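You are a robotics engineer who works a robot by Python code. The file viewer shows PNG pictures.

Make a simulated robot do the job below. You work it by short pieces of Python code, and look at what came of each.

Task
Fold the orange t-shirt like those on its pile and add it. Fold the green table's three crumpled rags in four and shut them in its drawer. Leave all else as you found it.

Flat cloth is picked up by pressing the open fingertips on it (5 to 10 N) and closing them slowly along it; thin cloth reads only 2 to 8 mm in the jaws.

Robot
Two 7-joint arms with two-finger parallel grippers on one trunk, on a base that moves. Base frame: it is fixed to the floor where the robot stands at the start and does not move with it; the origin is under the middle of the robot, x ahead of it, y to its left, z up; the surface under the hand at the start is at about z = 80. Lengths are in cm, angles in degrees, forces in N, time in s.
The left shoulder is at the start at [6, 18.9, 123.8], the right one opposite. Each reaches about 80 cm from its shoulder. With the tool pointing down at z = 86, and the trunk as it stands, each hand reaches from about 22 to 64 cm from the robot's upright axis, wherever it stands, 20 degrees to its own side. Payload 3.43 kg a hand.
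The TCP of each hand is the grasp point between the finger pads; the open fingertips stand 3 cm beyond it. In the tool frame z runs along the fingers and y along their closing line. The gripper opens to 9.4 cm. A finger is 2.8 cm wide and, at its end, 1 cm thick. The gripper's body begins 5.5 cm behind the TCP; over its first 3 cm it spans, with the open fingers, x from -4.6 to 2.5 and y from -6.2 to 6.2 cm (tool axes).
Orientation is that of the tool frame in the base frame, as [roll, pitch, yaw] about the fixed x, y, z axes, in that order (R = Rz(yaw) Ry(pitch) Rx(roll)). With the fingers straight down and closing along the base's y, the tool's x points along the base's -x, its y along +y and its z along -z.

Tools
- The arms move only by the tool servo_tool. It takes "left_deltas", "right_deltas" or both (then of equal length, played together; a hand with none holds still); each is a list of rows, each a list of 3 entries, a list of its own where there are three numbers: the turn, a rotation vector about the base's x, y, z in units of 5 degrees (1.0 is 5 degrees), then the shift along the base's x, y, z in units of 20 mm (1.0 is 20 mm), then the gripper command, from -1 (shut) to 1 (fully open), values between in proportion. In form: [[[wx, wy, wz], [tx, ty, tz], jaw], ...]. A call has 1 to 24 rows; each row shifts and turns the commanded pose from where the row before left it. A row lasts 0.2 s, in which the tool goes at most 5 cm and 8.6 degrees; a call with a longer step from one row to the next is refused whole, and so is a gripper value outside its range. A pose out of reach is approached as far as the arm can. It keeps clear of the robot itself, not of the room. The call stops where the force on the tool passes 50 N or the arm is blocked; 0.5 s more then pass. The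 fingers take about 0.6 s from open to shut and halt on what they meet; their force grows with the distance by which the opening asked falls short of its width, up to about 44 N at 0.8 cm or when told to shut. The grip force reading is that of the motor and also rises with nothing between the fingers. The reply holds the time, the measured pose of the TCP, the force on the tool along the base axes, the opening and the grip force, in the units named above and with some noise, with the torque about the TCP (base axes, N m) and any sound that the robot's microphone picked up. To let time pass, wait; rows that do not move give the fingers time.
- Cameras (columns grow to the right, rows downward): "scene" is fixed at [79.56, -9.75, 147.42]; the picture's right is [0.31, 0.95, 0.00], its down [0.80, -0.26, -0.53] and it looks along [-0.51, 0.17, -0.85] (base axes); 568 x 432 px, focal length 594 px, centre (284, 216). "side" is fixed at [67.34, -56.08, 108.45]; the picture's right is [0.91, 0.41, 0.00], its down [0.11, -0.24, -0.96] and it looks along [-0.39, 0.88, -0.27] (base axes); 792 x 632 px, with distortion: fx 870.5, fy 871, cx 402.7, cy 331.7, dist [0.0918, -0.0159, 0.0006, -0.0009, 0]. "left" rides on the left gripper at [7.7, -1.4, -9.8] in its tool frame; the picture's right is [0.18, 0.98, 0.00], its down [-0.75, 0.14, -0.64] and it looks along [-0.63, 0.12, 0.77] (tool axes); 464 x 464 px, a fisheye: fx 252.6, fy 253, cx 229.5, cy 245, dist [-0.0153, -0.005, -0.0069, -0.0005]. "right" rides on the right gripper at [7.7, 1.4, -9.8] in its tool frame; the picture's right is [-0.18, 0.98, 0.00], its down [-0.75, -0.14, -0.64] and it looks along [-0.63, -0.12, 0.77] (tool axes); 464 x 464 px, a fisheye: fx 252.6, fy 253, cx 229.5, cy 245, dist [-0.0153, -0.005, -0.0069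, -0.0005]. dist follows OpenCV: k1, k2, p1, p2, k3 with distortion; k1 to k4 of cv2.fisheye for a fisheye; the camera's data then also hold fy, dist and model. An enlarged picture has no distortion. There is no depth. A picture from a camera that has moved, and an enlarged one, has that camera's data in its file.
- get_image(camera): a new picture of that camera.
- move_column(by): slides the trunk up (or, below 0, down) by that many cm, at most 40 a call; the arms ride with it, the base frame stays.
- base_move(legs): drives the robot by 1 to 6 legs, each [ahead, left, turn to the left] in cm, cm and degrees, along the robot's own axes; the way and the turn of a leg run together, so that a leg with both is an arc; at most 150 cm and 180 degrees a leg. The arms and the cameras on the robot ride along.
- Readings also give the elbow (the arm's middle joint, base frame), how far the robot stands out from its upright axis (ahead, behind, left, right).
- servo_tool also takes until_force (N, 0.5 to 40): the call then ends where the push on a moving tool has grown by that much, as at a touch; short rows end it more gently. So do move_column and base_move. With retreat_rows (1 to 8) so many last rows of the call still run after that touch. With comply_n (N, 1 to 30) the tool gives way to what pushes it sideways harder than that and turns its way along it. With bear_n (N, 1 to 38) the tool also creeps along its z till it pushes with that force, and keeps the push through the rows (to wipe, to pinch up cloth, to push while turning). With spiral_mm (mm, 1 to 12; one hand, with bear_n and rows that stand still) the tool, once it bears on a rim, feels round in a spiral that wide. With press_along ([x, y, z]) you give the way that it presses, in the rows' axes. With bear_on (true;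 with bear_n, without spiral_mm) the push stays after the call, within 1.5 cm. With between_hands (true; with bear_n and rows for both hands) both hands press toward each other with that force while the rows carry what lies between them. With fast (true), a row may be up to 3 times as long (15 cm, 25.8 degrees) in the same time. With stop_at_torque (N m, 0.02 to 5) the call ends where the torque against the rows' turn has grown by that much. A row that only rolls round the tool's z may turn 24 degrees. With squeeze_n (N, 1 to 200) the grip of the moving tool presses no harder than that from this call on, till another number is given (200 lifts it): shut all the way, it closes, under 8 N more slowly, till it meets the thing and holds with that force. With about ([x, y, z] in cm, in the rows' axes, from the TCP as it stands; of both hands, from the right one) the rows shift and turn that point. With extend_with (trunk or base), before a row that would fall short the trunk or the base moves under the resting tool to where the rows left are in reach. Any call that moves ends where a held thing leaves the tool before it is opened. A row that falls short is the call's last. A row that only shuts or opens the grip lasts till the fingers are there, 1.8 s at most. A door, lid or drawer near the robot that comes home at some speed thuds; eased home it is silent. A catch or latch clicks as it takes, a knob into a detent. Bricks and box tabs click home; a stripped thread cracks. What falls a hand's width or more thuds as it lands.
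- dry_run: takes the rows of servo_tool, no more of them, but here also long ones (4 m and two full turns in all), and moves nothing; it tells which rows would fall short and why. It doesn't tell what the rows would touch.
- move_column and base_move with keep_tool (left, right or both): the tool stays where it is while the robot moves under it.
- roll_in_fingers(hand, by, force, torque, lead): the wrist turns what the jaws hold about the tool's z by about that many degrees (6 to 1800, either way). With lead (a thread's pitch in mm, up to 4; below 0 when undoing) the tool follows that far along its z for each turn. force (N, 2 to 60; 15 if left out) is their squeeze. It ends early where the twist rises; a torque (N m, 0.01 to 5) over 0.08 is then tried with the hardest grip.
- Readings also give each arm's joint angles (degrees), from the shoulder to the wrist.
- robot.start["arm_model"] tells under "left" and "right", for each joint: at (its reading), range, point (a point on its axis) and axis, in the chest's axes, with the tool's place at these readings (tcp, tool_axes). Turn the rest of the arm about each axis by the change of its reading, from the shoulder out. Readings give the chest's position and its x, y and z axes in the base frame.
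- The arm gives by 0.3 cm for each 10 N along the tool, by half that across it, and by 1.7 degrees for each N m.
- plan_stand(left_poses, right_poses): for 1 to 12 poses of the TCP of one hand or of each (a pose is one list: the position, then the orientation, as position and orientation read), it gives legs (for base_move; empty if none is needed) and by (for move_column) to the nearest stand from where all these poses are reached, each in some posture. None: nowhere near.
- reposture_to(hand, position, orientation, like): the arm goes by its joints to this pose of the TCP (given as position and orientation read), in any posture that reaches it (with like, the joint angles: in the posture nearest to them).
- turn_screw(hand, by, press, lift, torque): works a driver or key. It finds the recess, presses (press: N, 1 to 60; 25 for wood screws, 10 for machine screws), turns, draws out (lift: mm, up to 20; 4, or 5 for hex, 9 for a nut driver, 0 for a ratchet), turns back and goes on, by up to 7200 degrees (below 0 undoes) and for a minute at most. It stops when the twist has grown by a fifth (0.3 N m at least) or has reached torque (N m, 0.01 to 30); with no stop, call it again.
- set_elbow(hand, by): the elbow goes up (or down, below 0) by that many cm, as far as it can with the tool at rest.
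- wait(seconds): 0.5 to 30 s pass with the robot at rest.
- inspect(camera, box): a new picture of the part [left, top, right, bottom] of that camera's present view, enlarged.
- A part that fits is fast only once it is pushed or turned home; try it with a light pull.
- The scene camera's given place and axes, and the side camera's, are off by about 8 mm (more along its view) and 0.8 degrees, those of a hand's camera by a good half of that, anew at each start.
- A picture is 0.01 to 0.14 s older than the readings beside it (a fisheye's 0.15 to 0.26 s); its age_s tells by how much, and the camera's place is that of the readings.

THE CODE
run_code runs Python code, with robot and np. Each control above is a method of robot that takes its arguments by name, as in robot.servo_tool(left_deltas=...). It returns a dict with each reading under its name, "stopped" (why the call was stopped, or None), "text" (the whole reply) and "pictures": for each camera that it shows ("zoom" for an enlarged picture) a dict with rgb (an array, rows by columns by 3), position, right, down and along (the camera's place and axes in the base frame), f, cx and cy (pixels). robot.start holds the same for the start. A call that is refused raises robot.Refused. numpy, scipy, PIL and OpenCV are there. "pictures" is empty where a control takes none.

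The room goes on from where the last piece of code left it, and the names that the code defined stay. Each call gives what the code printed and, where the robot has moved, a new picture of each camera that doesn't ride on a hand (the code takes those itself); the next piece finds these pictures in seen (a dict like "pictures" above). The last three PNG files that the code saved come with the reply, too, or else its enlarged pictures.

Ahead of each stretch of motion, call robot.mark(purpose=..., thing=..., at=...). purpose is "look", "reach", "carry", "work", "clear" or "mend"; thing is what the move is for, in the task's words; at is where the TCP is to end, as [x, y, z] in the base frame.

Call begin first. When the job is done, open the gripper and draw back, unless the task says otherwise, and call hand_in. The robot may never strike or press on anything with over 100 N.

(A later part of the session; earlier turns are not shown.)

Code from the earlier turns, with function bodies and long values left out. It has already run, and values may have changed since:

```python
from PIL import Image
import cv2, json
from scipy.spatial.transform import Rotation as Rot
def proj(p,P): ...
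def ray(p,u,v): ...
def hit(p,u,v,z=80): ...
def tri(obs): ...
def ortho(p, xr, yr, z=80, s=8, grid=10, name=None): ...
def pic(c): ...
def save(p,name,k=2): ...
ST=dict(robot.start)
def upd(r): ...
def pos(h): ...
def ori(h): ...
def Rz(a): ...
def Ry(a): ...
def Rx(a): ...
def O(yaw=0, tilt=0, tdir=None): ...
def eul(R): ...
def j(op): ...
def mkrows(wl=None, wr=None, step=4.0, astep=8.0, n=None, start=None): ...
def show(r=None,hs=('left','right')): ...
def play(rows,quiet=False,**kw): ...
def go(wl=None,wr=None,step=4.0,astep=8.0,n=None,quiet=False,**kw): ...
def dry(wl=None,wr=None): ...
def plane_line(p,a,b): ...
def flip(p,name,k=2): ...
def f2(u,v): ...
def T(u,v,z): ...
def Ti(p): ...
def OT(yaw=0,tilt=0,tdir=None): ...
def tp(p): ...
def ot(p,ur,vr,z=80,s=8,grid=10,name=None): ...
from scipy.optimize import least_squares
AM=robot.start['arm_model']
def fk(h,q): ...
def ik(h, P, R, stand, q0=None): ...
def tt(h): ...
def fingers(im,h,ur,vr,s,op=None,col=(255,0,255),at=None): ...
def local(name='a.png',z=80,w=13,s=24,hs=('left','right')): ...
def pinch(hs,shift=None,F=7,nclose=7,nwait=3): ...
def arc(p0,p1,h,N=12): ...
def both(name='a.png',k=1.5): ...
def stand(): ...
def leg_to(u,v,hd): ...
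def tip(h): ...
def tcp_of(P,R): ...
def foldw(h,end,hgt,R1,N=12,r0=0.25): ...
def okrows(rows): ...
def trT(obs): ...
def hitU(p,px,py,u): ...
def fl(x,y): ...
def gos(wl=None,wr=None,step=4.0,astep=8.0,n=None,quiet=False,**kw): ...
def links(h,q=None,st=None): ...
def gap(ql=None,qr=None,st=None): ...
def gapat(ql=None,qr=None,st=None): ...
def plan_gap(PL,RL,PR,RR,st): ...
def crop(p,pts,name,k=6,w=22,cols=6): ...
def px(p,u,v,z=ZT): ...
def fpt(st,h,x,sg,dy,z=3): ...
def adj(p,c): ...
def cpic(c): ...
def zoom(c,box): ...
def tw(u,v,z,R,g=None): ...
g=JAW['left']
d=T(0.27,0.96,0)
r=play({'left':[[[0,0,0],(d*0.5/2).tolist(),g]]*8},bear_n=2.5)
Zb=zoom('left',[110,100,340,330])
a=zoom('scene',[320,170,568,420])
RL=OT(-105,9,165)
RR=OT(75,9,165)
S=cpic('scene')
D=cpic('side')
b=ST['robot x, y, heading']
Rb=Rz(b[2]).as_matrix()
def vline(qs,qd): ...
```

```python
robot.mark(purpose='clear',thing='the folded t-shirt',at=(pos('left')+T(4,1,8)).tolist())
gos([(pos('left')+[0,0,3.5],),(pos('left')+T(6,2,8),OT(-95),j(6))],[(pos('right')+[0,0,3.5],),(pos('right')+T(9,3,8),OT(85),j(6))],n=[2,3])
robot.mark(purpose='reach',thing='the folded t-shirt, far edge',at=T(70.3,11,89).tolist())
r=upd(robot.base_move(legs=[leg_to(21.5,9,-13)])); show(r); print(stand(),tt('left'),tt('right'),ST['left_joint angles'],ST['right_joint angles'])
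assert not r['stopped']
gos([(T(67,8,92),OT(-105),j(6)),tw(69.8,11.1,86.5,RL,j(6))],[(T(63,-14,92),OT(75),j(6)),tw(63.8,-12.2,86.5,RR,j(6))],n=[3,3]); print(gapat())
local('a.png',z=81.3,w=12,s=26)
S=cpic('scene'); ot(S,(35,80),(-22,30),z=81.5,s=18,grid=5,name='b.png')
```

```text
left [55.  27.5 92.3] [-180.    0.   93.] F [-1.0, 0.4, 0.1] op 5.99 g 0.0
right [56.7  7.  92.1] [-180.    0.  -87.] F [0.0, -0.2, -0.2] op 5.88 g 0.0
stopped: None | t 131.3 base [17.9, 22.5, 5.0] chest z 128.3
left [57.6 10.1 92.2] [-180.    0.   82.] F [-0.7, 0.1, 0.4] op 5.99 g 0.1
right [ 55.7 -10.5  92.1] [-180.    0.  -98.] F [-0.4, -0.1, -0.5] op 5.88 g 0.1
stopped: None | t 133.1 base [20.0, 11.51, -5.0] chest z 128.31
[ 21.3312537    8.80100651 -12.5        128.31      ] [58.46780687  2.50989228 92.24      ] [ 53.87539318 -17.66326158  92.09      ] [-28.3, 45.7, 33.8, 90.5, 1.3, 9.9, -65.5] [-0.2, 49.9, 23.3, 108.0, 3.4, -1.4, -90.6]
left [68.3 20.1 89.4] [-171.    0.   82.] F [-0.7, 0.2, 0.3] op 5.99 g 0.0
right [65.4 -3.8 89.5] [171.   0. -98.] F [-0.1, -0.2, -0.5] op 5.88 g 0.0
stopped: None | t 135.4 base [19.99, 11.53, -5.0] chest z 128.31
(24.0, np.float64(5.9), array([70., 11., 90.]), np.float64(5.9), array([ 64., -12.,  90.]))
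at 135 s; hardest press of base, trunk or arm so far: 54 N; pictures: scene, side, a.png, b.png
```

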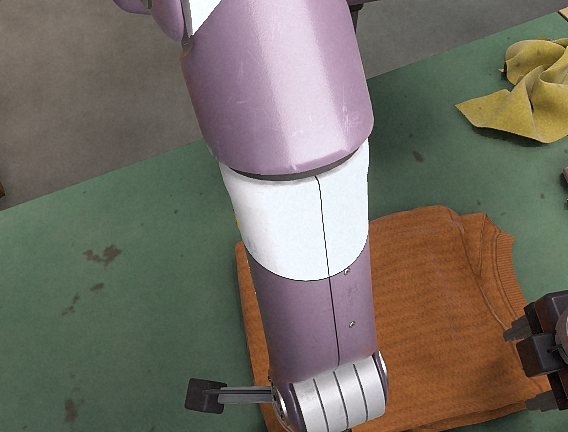

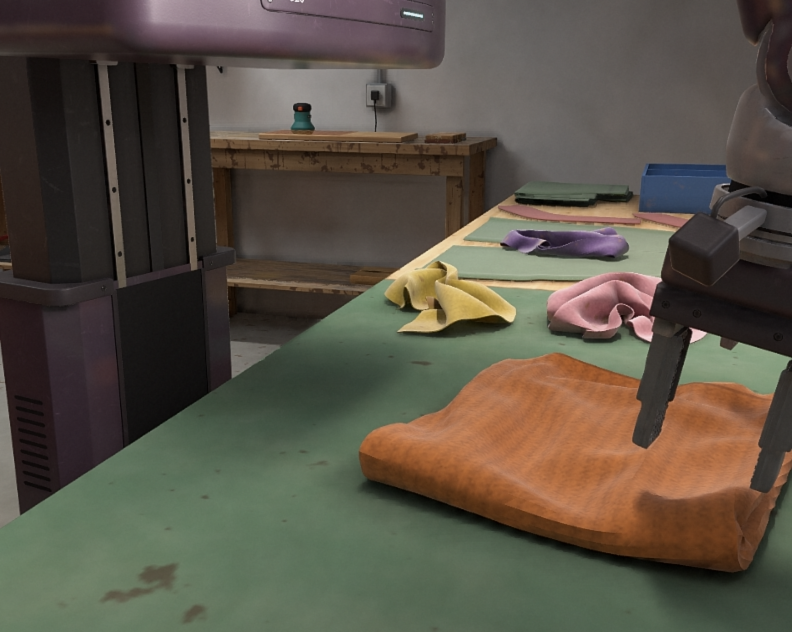

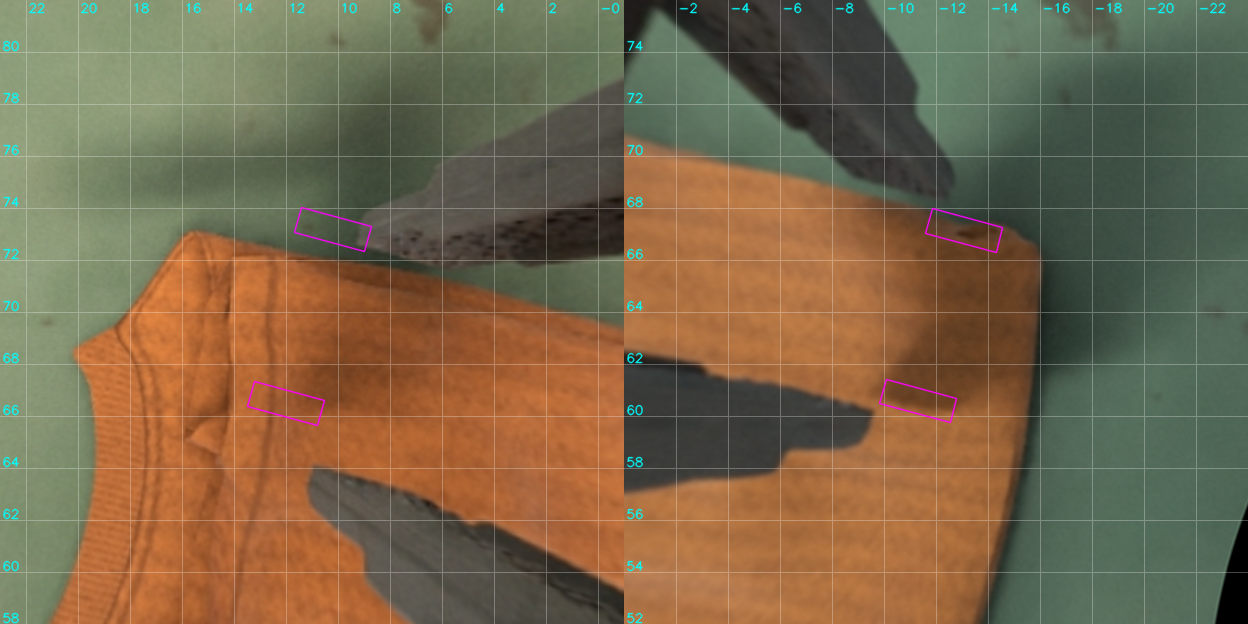

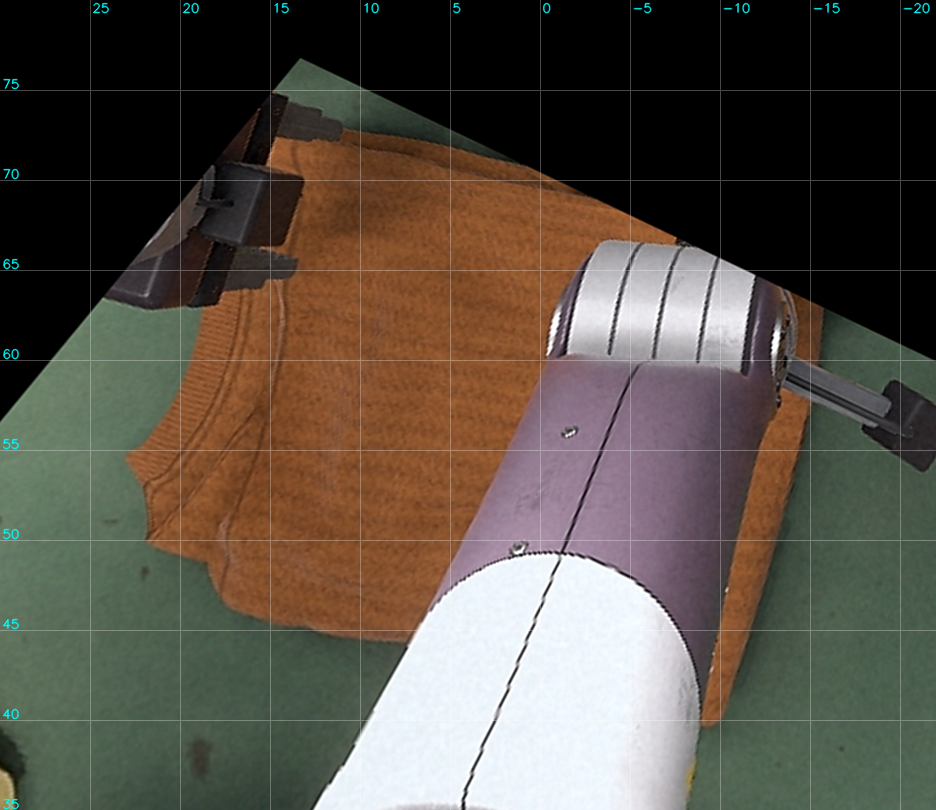

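```python
robot.mark(purpose='reach',thing='the folded t-shirt, far edge',at=T(70.4,11,83.8).tolist())
gos([tw(70.0,11.0,83,RL),tw(70.0,11.0,81.0,RL)],[tw(65.2,-10.6,83.5,RR),tw(65.2,-10.6,81.2,RR)],n=[2,3])
r=pinch(('left','right'),None,F=8,nclose=10,nwait=4)
a=zoom('left',[140,120,310,280]); b=zoom('right',[140,120,310,280])
Image.fromarray(np.hstack([a['rgb'],b['rgb']])).resize((1392,696),Image.LANCZOS).save('a.png')
save(zoom('side',[600,400,792,600]),'b.png',1)
```

```text
left [68.4 19.9 83.9] [-171.    0.   82.] F [-1.1, 0.2, 0.7] op 5.99 g 0.1
right [66.6 -2.  84.1] [171.  -0. -98.] F [-0.3, -0.4, 0.5] op 5.88 g 0.0
stopped: None | t 136.8 base [19.99, 11.53, -5.0] chest z 128.31
left [68.5 20.  83.9] [-171.    0.   83.] F [-1.7, -0.2, 8.9] op 1.0 g 37.2
right [66.5 -1.9 84.2] [171.   0. -97.] F [0.5, 1.4, 7.3] op 1.04 g 41.6
stopped: None | t 141.3 base [19.99, 11.53, -5.0] chest z 128.32
at 141 s; hardest press of base, trunk or arm so far: 54 N; pictures: scene, side, a.png, b.png
```

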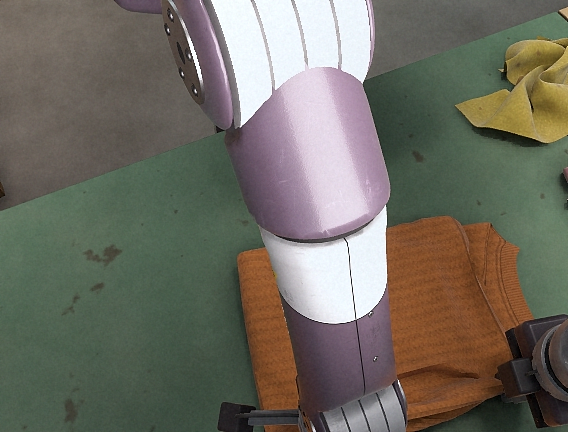

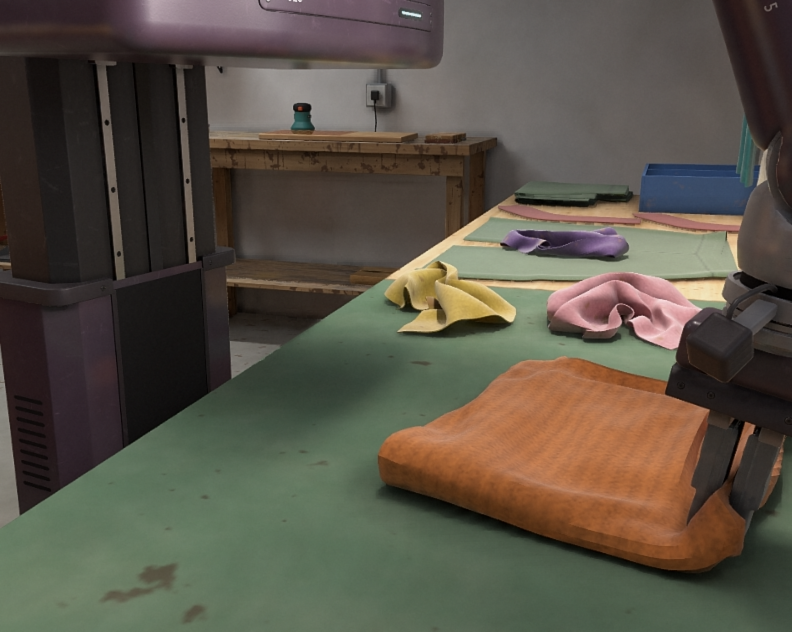

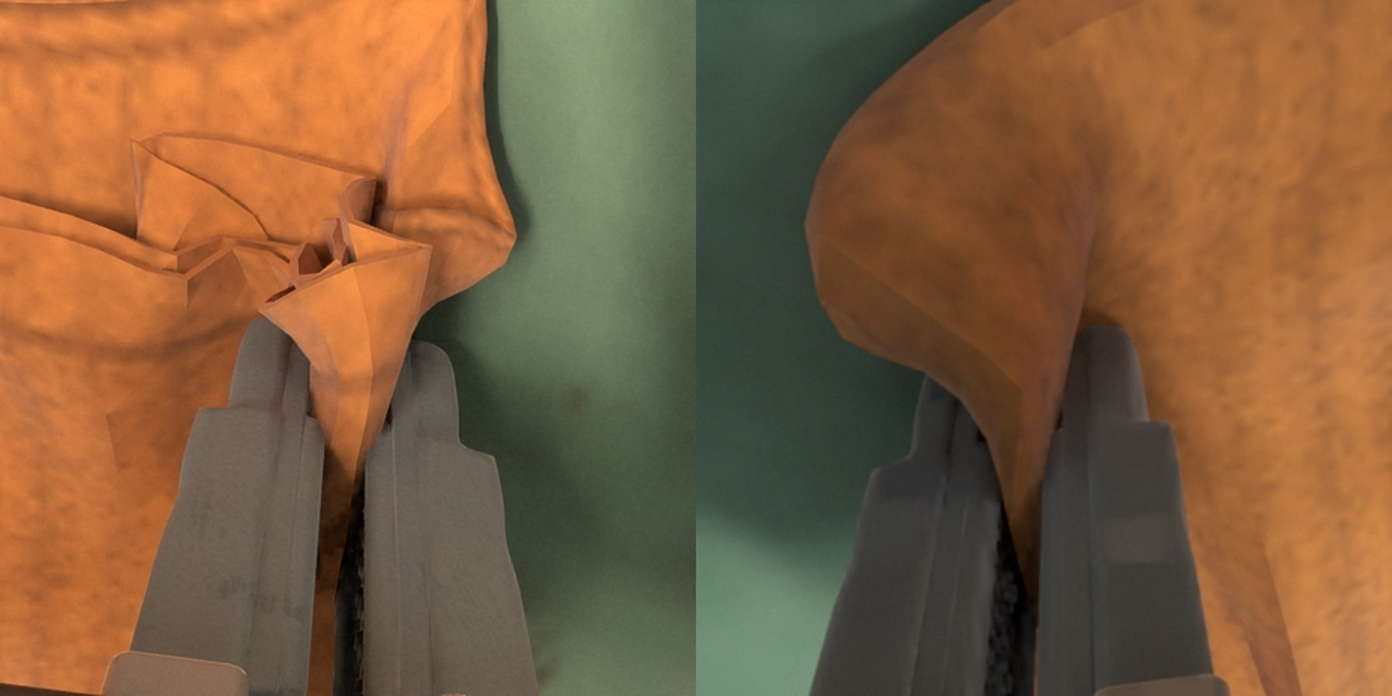

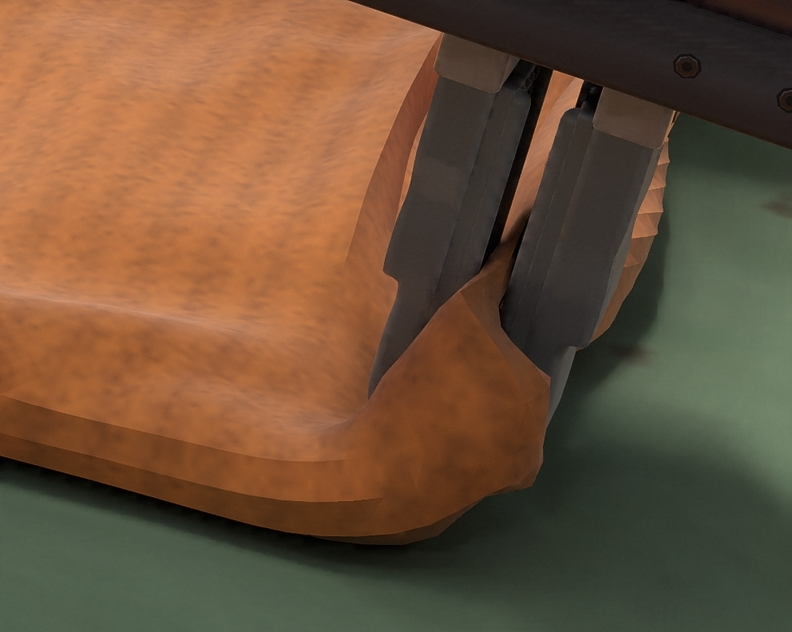

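```python
n1=T(0.966,-0.259,0)
robot.mark(purpose='carry',thing='the folded t-shirt to its pile',at=T(58,-57,88).tolist())
tl,tr=Ti(tip('left')),Ti(tip('right')); print(tl,tr)
RL=OT(-105); RR=OT(75)
gos([(tcp_of(tip('left')-n1*1.5+[0,0,10],RL),RL)],[(tcp_of(tip('right')-n1*1.5+[0,0,10],RR),RR)],n=7)
ps=both()
save(zoom('side',[500,280,792,560]),'b.png',1.2)
```

```text
[70.02599263 10.98036275 80.89859572] [ 65.23543688 -10.47624162  81.22531486]
left [66.4 20.2 93.6] [180.  -0.  83.] F [-0.7, 0.0, -0.2] op 0.96 g 34.8
right [64.4 -1.7 93.9] [180.   0. -97.] F [0.1, 0.1, -0.7] op 0.96 g 40.2
stopped: None | t 143.1 base [19.99, 11.53, -5.0] chest z 128.33
at 144 s; hardest press of base, trunk or arm so far: 54 N; pictures: scene, side, a.png, b.png
```

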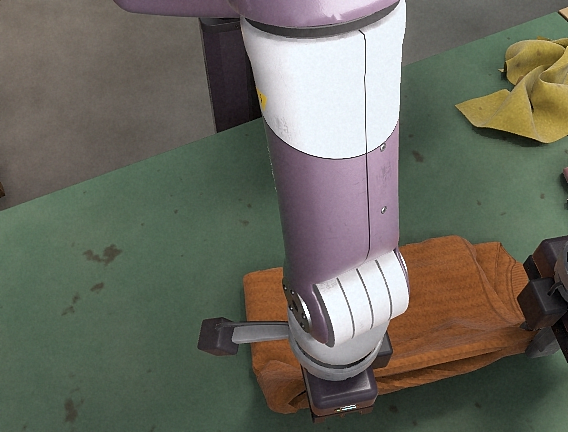

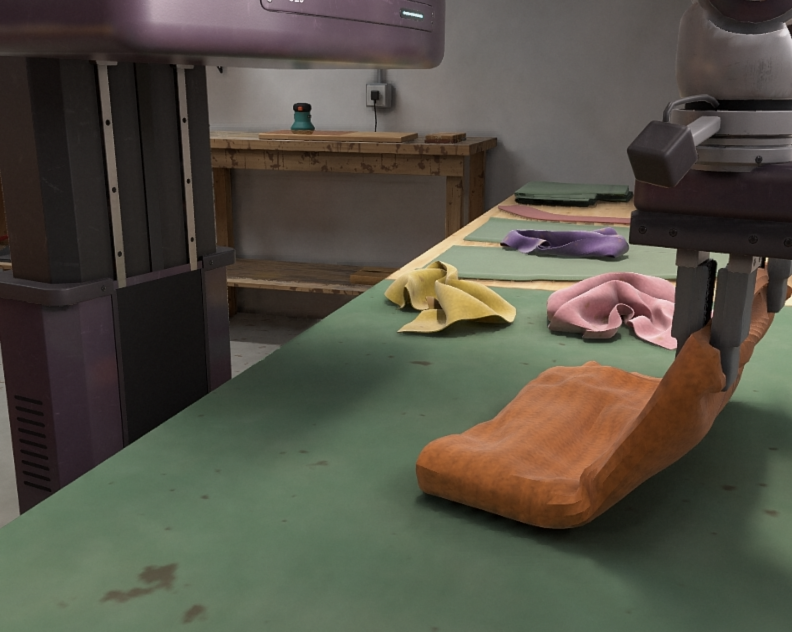

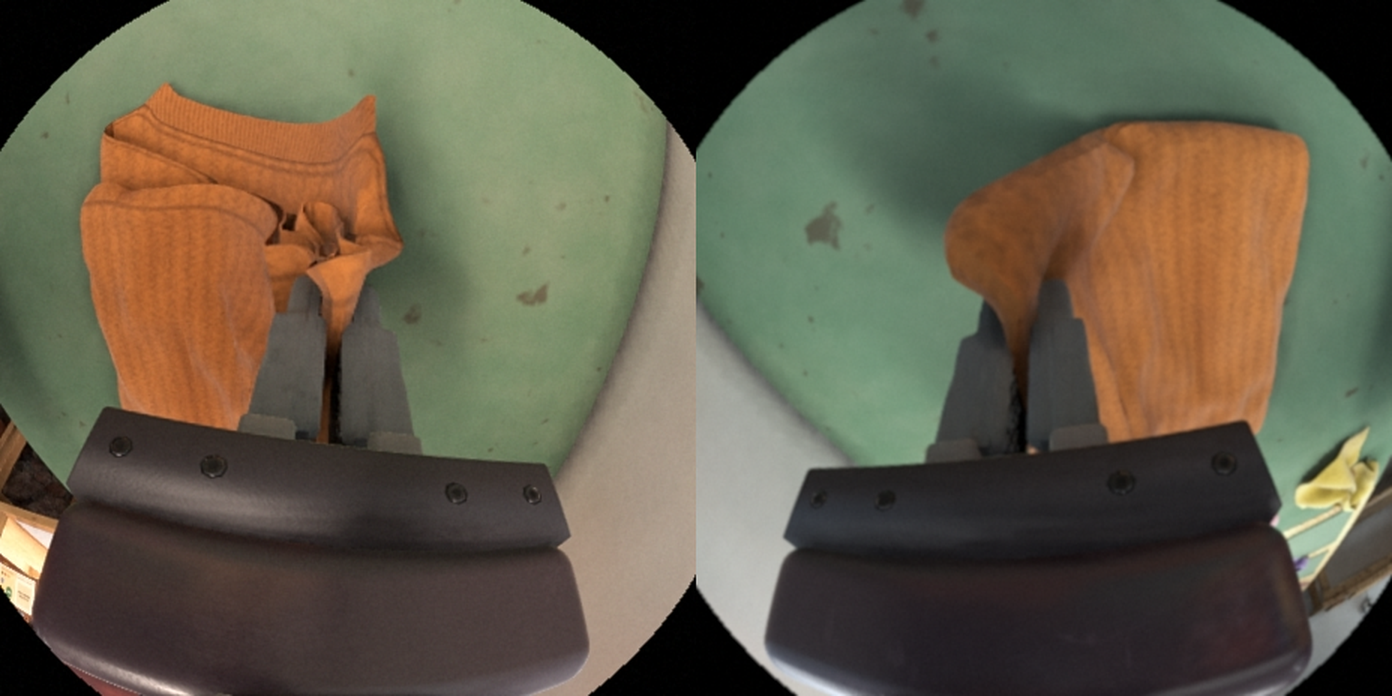

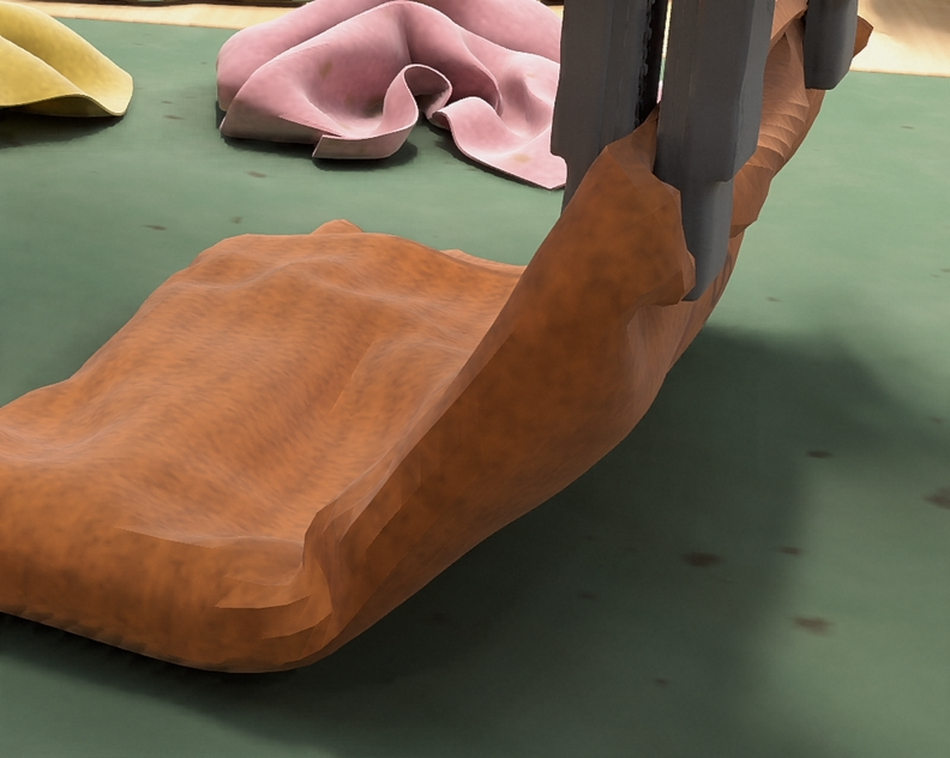

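```python
def Rlay(h,t,phi):
    R=OT(-90 if h=='left' else 90,t,0); ax=R.apply([0,1,0])
    best=None
    for s in(1,-1):
        Q=Rot.from_rotvec(ax*np.radians(phi)*s)*R
        if best is None or Ti(Q.apply([0,0,1]))[1]<best[0]: best=(Ti(Q.apply([0,0,1]))[1],Q)
    return best[1]
def chain(h,poses,st,q):
    out=[]
    for P,R in poses:
        e,q=ik(h,tcp_of(P,R),R,st,q); out.append((e,q))
    return out
for cz in(128,120,114):
  st=(23,-22,-20,cz)
  PL=[(T(68,-30,108),OT(-110,20,-20)),(T(74,-45,108),Rlay('left',40,18)),(T(79.5,-58,106),Rlay('left',50,15)),(T(71,-58,98),Rlay('left',48,10)),(T(59.5,-58,85.5),Rlay('left',45,6))]
  PR=[(T(62,-51,108),OT(70,20,-20)),(T(71,-67,108),Rlay('right',40,12)),(T(79.5,-80,106),Rlay('right',50,8)),(T(71,-80,98),Rlay('right',48,4)),(T(59.5,-80,85.5),Rlay('right',45,0))]
  a=chain('left',PL,st,ST['left_joint angles']); b=chain('right',PR,st,ST['right_joint angles'])
  print(cz)
  for x,y in zip(a,b): print('  ',x[0],x[1],y[0],y[1],gap(x[1],y[1],st))
```

```text
128
   0.0 [-19.  26.  10. 121. -51.   8. -21.] 0.0 [ -9. -15.  79.  71.  -7.  25. -75.] 22.0
   0.0 [ -32.   37.   16.   99. -126.   21.   77.] 0.0 [  11.   10.   71.   57. -105.   -8.   -8.] 22.3
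   0.0 [-39.  81. -24.  76. -84.  30.  33.] 0.0 [ 21.  66.   4.  63. -93. -23. -24.] 21.9
   0.0 [-48.  84. -17.  74. -84.  38.  44.] 0.0 [ 29.  83. -24.  89. -78. -32. -50.] 20.2
   0.1 [-61.  99.  -9.  54. -71.  46.  45.] 0.1 [ 41.  92. -12.  82. -81. -39. -64.] 18.2
120
   0.0 [-19.  16.   5. 120. -18.  21. -55.] 0.0 [ -9.  12.  12. 116.  -9.  20. -74.] 21.9
   0.0 [-32.  28.  12. 101. -95.  17.  44.] 0.0 [  11.   11.   45.   78.   57.   10. -170.] 22.4
   0.0 [-39.  61.  -4.  68. -73.  32.  20.] 0.0 [  21.   49.   24.   50. -116.  -26.    1.] 20.4
   0.0 [-48.  64.   0.  72. -77.  39.  36.] 0.0 [ 29.  53.  14.  74. -90. -31. -36.] 20.7
   0.0 [-61.  77.   4.  63. -72.  45.  46.] 0.0 [ 41.  64.  18.  77. -85. -38. -59.] 16.6
114
   0.0 [-19.   4.  15. 109. -12.  34. -62.] 0.0 [ -9. -14.  49.  85.  -5.  40. -78.] 21.9
   0.0 [-32.  18.  18.  94. -61.  19.   9.] 0.0 [  11.    3.   47.   73.   27.   18. -139.] 22.4
   0.0 [-39.  51.   7.  60. -61.  35.   6.] 0.0 [  21.   41.   29.   43.   50.   31. -163.] 20.1
   0.0 [-48.  48.  21.  59. -67.  42.  23.] 0.0 [  29.   28.   76.    9.   52.   41. -170.] 17.9
   0.0 [-61.  59.  25.  55. -67.  47.  39.] 4.0 [  37.   32.   87.    4.   44.   44. -170.] 14.7
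at 144 s; hardest press of base, trunk or arm so far: 54 N; pictures: none, as the robot has not moved
```

```python
RL=OT(-105,30,-15); RR=OT(75,35,-15)
a,b=tip('left'),tip('right')
gos([(tcp_of(a-n1*3+[0,0,9],OT(-105,10,-15)),OT(-105,10,-15)),(tcp_of(a-n1*0+[0,0,17],RL),RL)],[(tcp_of(b-n1*3+[0,0,9],OT(75,12,-15)),OT(75,12,-15)),(tcp_of(b-n1*0+[0,0,16.7],RR),RR)],n=[5,6])
print(ST['left_joint angles'],ST['right_joint angles'])
D=cpic('side'); save(D,'b.png',1)
r=upd(robot.base_move(legs=[leg_to(22.8,-21.5,-19)])); show(r); print(stand(),Ti(tip('left')),Ti(tip('right')))
ps=both()
```

```text
left [ 64.8  20.5 110.1] [150.   0.  82.] F [-1.3, 0.1, -0.5] op 0.93 g 32.5
right [ 62.7  -1.4 110. ] [-145.   -0.  -98.] F [0.3, 0.2, -0.1] op 0.93 g 37.6
stopped: None | t 146.4 base [19.99, 11.53, -5.0] chest z 128.34
[-11.9, -18.1, 76.9, 88.2, -57.0, 5.7, -25.0] [-21.5, -17.3, 78.0, 88.3, -97.1, 13.9, 27.6]
left [ 71.  -14.7 110.1] [150.  -0.  76.] F [-1.2, 0.1, -0.5] op 0.93 g 32.8
right [ 66.4 -36.2 110. ] [-145.   -0. -104.] F [0.1, -0.1, 0.0] op 0.93 g 38.1
stopped: None | t 149.3 base [25.14, -18.5, -11.2] chest z 128.35
[ 22.51018926 -21.62315841 -18.7        128.35      ] [ 69.832543   -24.34518192 107.50454969] [ 62.74865811 -45.20858477 107.52555459]
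at 150 s; hardest press of base, trunk or arm so far: 54 N; pictures: scene, side, b.png, a.png
```

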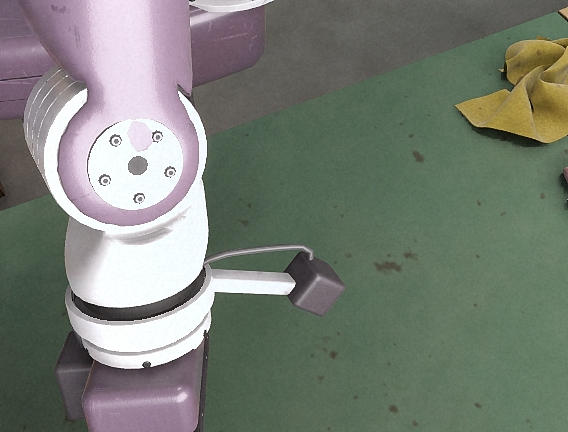

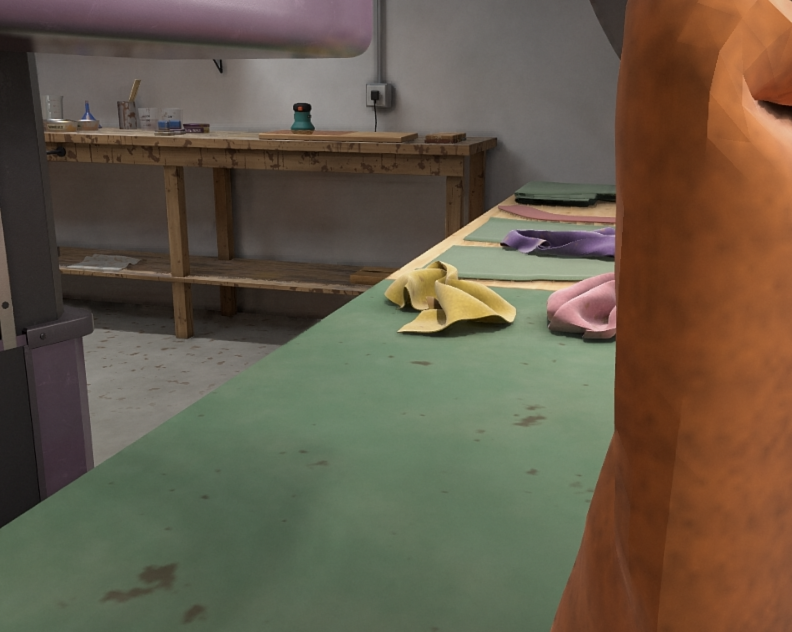

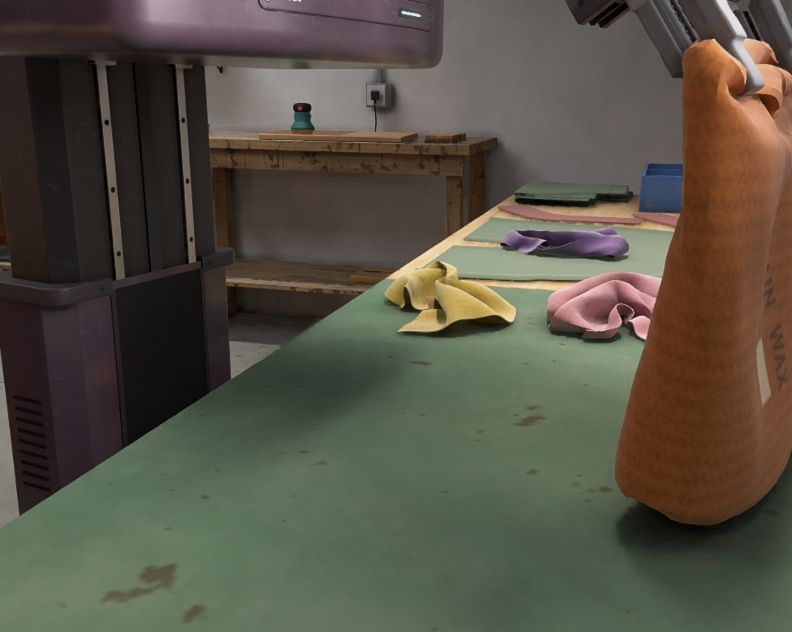

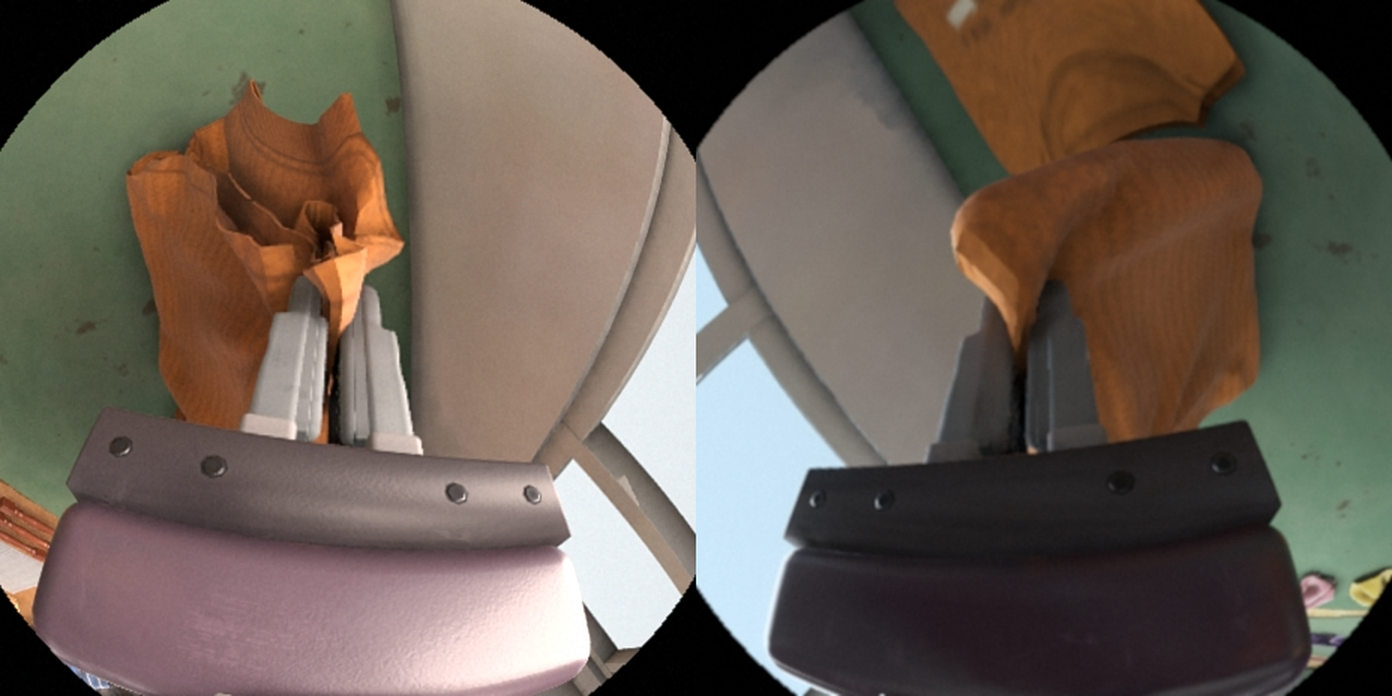

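```python
def wp(h,u,v,z,t,phi,yaw=0):
    R=Rz(yaw)*Rlay(h,t,phi); return (tcp_of(T(u,v,z),R),R)
def path(U=82,t=58,pl=14,pr=6):
    wl=[wp('left',72,-30,111,42,0,-18),wp('left',78,-46,111,54,6,-9),wp('left',U,-58,110.5,t,pl),wp('left',U-1.5,-58,106,t,pl),wp('left',74,-58,101,54,12),wp('left',66,-58,94,50,8),wp('left',59.5,-58,86,45,6)]
    wr=[wp('right',65.2,-50.9,111,50,0,-18),wp('right',74.6,-67.7,111,58,2,-9),wp('right',U,-80,110.5,t,pr),wp('right',U-1.5,-80,106,t,pr),wp('right',74,-80,101,54,3),wp('right',66,-80,94,50,0),wp('right',59.5,-80,86,45,0)]
    return wl,wr
for U,t,pl,pr in[(82,58,14,6),(82,65,18,10),(80,58,14,6)]:
    wl,wr=path(U,t,pl,pr); print(U,t,okrows(mkrows(wl,wr)))
```

```text
left hand would fall short: row 9, 10, 11, 12, 13, 14, 15, 16, 17, 18, 19, 20, 21, 22 (row 9: the arm would meet the other arm; short by 2.2 cm and 1.0 degrees; the last pose is in reach with the trunk moved by -5.0 cm; with extend_with the robot looks for a place from which the rows are in reach)
right hand would fall short: row 3, 4, 5, 6, 7, 8, 9, 10, 11, 13, 14, 15, 16, 17, 18, 19, 21 (row 3: joint 2, 5 at its end (1 is at the shoulder); short by 2.7 cm and 2.0 degrees; another posture of the arm reaches the last pose; with extend_with the robot looks for a place from which the rows are in reach)
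82 58 False
left hand would fall short: row 9, 10, 11, 12, 13, 14, 15, 16, 17, 18, 19, 20, 21 (row 9: the arm would meet the other arm; short by 2.1 cm and 2.0 degrees; the last pose is in reach with the trunk moved by -5.0 cm; with extend_with the robot looks for a place from which the rows are in reach)
right hand would fall short: row 3, 4, 5, 6, 7, 8, 9, 10, 11, 13, 14, 15, 16, 17, 18, 20 (row 3: joint 2, 5 at its end (1 is at the shoulder); short by 2.7 cm and 2.0 degrees; another posture of the arm reaches the last pose; with extend_with the robot looks for a place from which the rows are in reach)
82 65 False
left hand would fall short: row 9, 10, 11, 12, 13, 14, 15, 16, 17, 18, 19, 20, 21 (row 9: the arm would meet the other arm; short by 2.2 cm and 1.0 degrees; the last pose is in reach with the trunk moved by -5.0 cm; with extend_with the robot looks for a place from which the rows are in reach)
right hand would fall short: row 3, 4, 5, 6, 7, 8, 9, 10, 11, 13, 14, 15, 16, 17, 18, 20 (row 3: joint 2, 5 at its end (1 is at the shoulder); short by 2.7 cm and 2.0 degrees; another posture of the arm reaches the last pose; with extend_with the robot looks for a place from which the rows are in reach)
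80 58 False
at 150 s; hardest press of base, trunk or arm so far: 54 N; pictures: scene, side
```

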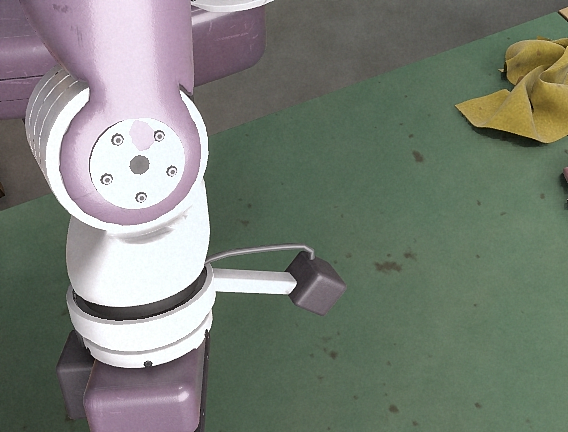

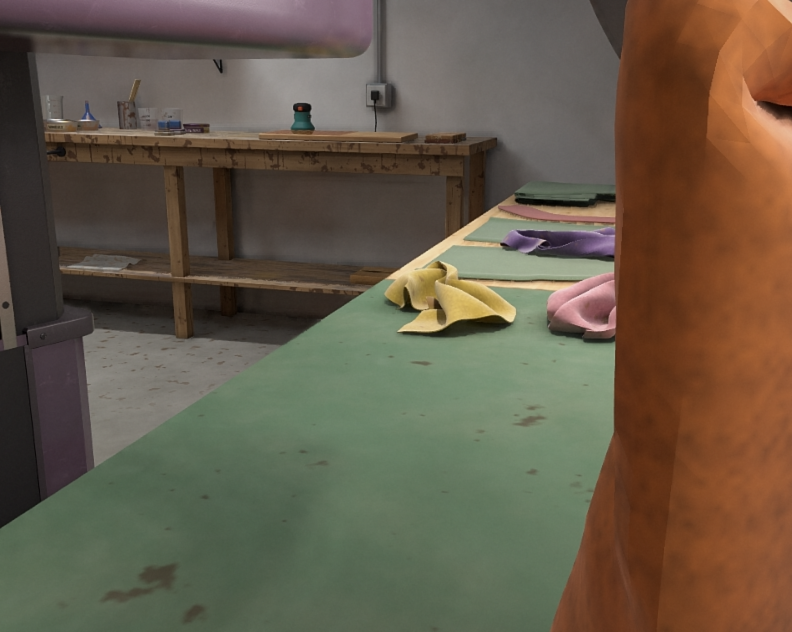

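```python
def fkW(h,q):
    p,R=fk(h,q); C=np.array(ST['chest position']); A=np.array(ST['chest axes']).T
    return C+A@p, Rot.from_matrix(A@R)
qr0=np.array(ST['right_joint angles']); p0,R0_=fkW('right',qr0); off=pos('right')-p0; Roff=ori('right')*R0_.inv(); print(np.round(off,2),np.degrees(Roff.magnitude()))
def ikq(h,P,R,qn,wq):
    lo,hi=np.array(AM[h]['range']).T
    def res(q):
        p,Q=fkW(h,q); return np.r_[p-P,20*(Q*R.inv()).as_rotvec(),(q-qn)*wq]
    s=least_squares(res,np.clip(qn,lo+3,hi-3),bounds=(lo+2,hi-2),x_scale=30); return s.x,np.linalg.norm(s.fun[:6])
def tryp(w1r,w1l,U=82,t=58,pl=14,pr=6):
    wl,wr=path(U,t,pl,pr); return mkrows(w1l+wl[2:],w1r+wr[2:])
import io,contextlib
for t1 in(36,42,48,54):
    P,R=wp('right',73,-65,111,t1,0,-8)
    qn=qr0.copy(); qn[5]=-18; qn[4]=-95; qn[1]=10; qn[0]=8
    q1,e=ikq('right',P-off,Roff.inv()*R,qn,np.array([0,.002,.002,.002,.02,0,0]))
    w1r=[];w1l=[]
    for s in np.linspace(0,1,7)[1:]:
        p,Q=fkW('right',qr0+(q1-qr0)*s); p=p+off; Q=Roff*Q; w1r.append((p,Q))
        tr=Ti(p+Q.apply([0,0,3])); a=np.radians(-18.7+10.7*s)
        w1l.append(wp('left',tr[0]-22*np.sin(a),tr[1]+22*np.cos(a),tr[2],30+22*s,6*s,-21+13*s))
    print(t1,np.round(q1),round(e,2),[np.round(Ti(w[0])).tolist() for w in w1r])
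    rows=mkrows(w1l,w1r); print(' first',okrows(rows))
    print(' all',okrows(tryp(w1r,w1l)))
```

```text
[ 0.19 -0.01 -0.09] 0.0554550460935182
36 [  12.   43.   -2.  103. -100.  -13.   -8.] 0.05 [[64.0, -47.0, 112.0], [66.0, -50.0, 113.0], [68.0, -53.0, 113.0], [70.0, -57.0, 114.0], [71.0, -61.0, 114.0], [71.0, -65.0, 113.0]]
 first True
left hand would fall short: row 13 (row 13: the arm would meet the robot's body; short by 1.0 cm and 1.0 degrees; the last pose is in reach with the trunk moved by -5.0 cm; with extend_with the robot looks for a place from which the rows are in reach)
 all False
42 [ 13.  17.  50.  72. -95. -15. -13.] 0.0 [[63.0, -47.0, 111.0], [66.0, -50.0, 111.0], [68.0, -53.0, 112.0], [69.0, -56.0, 112.0], [70.0, -60.0, 113.0], [71.0, -65.0, 113.0]]
 first True
left hand would fall short: row 13 (row 13: the arm would meet the robot's body; short by 1.0 cm and 1.0 degrees; the last pose is in reach with the trunk moved by -5.0 cm; with extend_with the robot looks for a place from which the rows are in reach)
 all False
48 [ 14.   4.  79.  50. -95. -18. -12.] 0.0 [[64.0, -47.0, 110.0], [66.0, -50.0, 110.0], [68.0, -53.0, 111.0], [69.0, -56.0, 111.0], [70.0, -60.0, 112.0], [71.0, -65.0, 113.0]]
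 first True
left hand would fall short: row 24 (row 24: the arm would meet the robot's body; short by 1.0 cm and 1.0 degrees; the last pose is in reach with the trunk moved by -5.0 cm; with extend_with the robot looks for a place from which the rows are in reach)
 all False
54 [ 15.  -1.  93.  40. -83. -20. -23.] 0.07 [[64.0, -47.0, 110.0], [66.0, -50.0, 110.0], [68.0, -53.0, 110.0], [69.0, -56.0, 111.0], [70.0, -60.0, 112.0], [71.0, -65.0, 113.0]]
 first True
left hand would fall short: row 13 (row 13: the arm would meet the robot's body; short by 1.1 cm and 1.0 degrees; the last pose is in reach with the trunk moved by -5.0 cm; with extend_with the robot looks for a place from which the rows are in reach)
 all False
at 150 s; hardest press of base, trunk or arm so far: 54 N; pictures: scene, side
```

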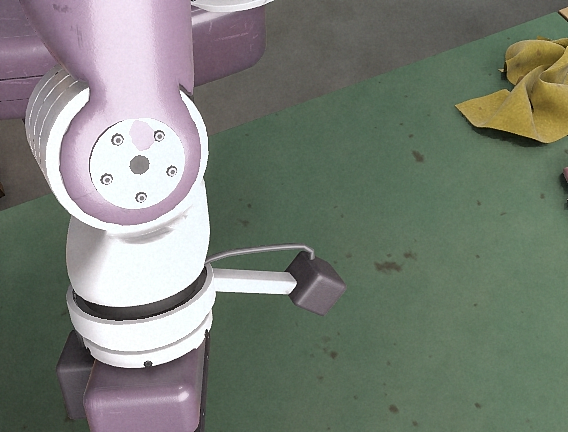

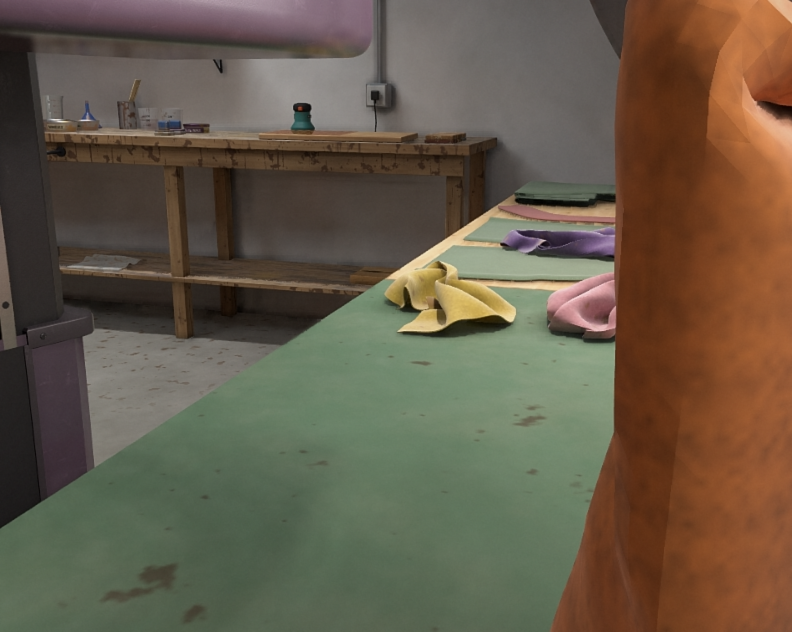

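```python
P,R=wp('right',73,-65,111,48,0,-8)
qn=qr0.copy(); qn[5]=-18; qn[4]=-95; qn[1]=10; qn[0]=8
q1,e=ikq('right',P-off,Roff.inv()*R,qn,np.array([0,.002,.002,.002,.02,0,0]))
w1r=[];w1l=[]
for s in np.linspace(0,1,7)[1:]:
    p,Q=fkW('right',qr0+(q1-qr0)*s); p=p+off+[0,0,2.6*(1-s**2)]; Q=Roff*Q; w1r.append((p,Q))
    tr=Ti(p+Q.apply([0,0,3])); a=np.radians(-18.7+10.7*s)
    w1l.append(wp('left',tr[0]-22*np.sin(a),tr[1]+22*np.cos(a),tr[2],30+22*s,6*s,-21+13*s))
wl,wr=path()
robot.mark(purpose='carry',thing='the folded t-shirt to its pile',at=T(58,-58,88).tolist())
gos(w1l+wl[2:3],w1r+wr[2:3],step=3,astep=6)
print(ST['left_joint angles'],ST['right_joint angles'],gapat())
robot.wait(seconds=0.6)
ps=both()
```

```text
left [ 86.3 -46.4 112.1] [121.   7.  85.] F [-0.3, -0.2, -0.7] op 0.89 g 31.3
right [ 89.2 -68.7 112. ] [-122.   -3.  -88.] F [-0.2, 0.7, 0.5] op 0.89 g 36.0
stopped: None | t 154.8 base [25.14, -18.49, -11.2] chest z 127.97
[-40.2, 55.1, 40.2, 22.3, -74.4, 36.9, 14.4] [23.5, 52.6, 37.8, 30.6, -100.8, -29.7, -11.5] (21.1, np.float64(3.9), array([ 62., -52., 123.]), np.float64(3.2), array([ 53., -70., 130.]))
at 156 s; hardest press of base, trunk or arm so far: 54 N; pictures: scene, side, a.png
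```

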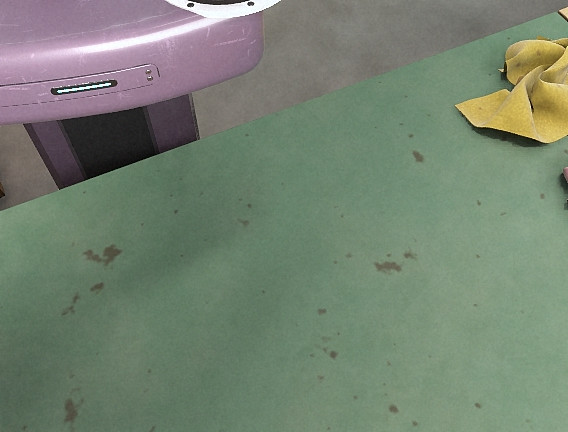

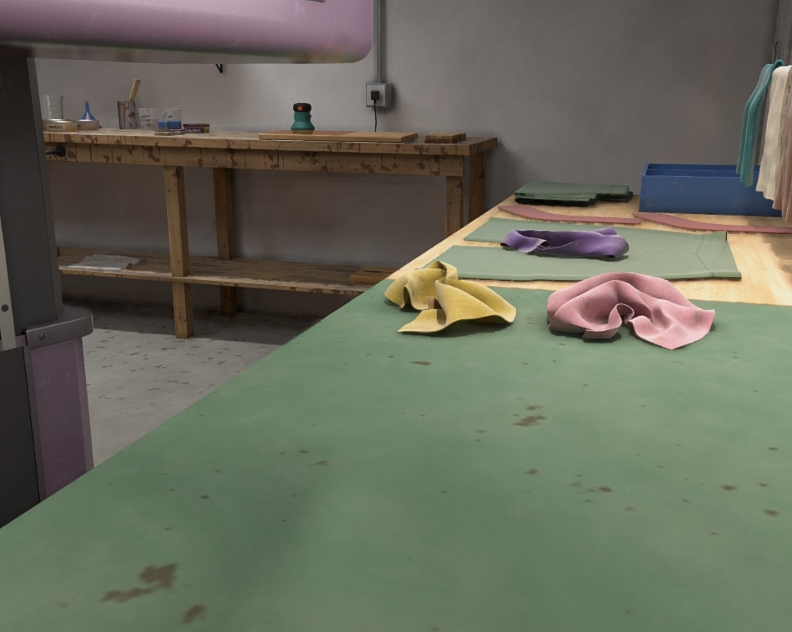

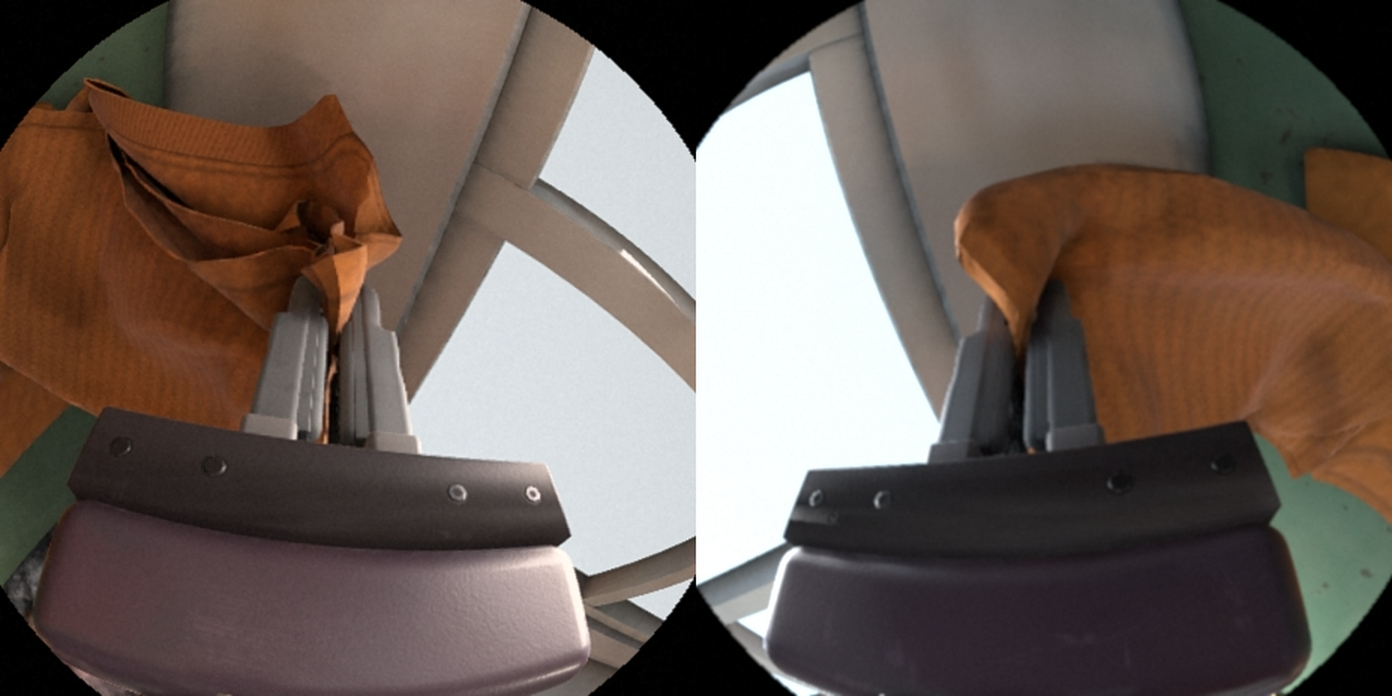

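```python
Za=zoom('left',[0,30,190,330]); Zb=zoom('right',[290,70,464,380])
Image.fromarray(np.hstack([Za['rgb'],Zb['rgb']])).resize((1856,928),Image.LANCZOS).save('a.png')
Image.fromarray(np.hstack([ot(p,(55,100),(-95,-40),z=83,s=12,grid=5) for p in(Za,Zb)])).save('b.png')
print(Ti(Za['position']),Ti(Zb['position']))
```

```text
[ 72.25559112 -47.36647393 114.79      ] [ 69.60846741 -86.24355376 116.35      ]
at 156 s; hardest press of base, trunk or arm so far: 54 N; pictures: a.png, b.png
```

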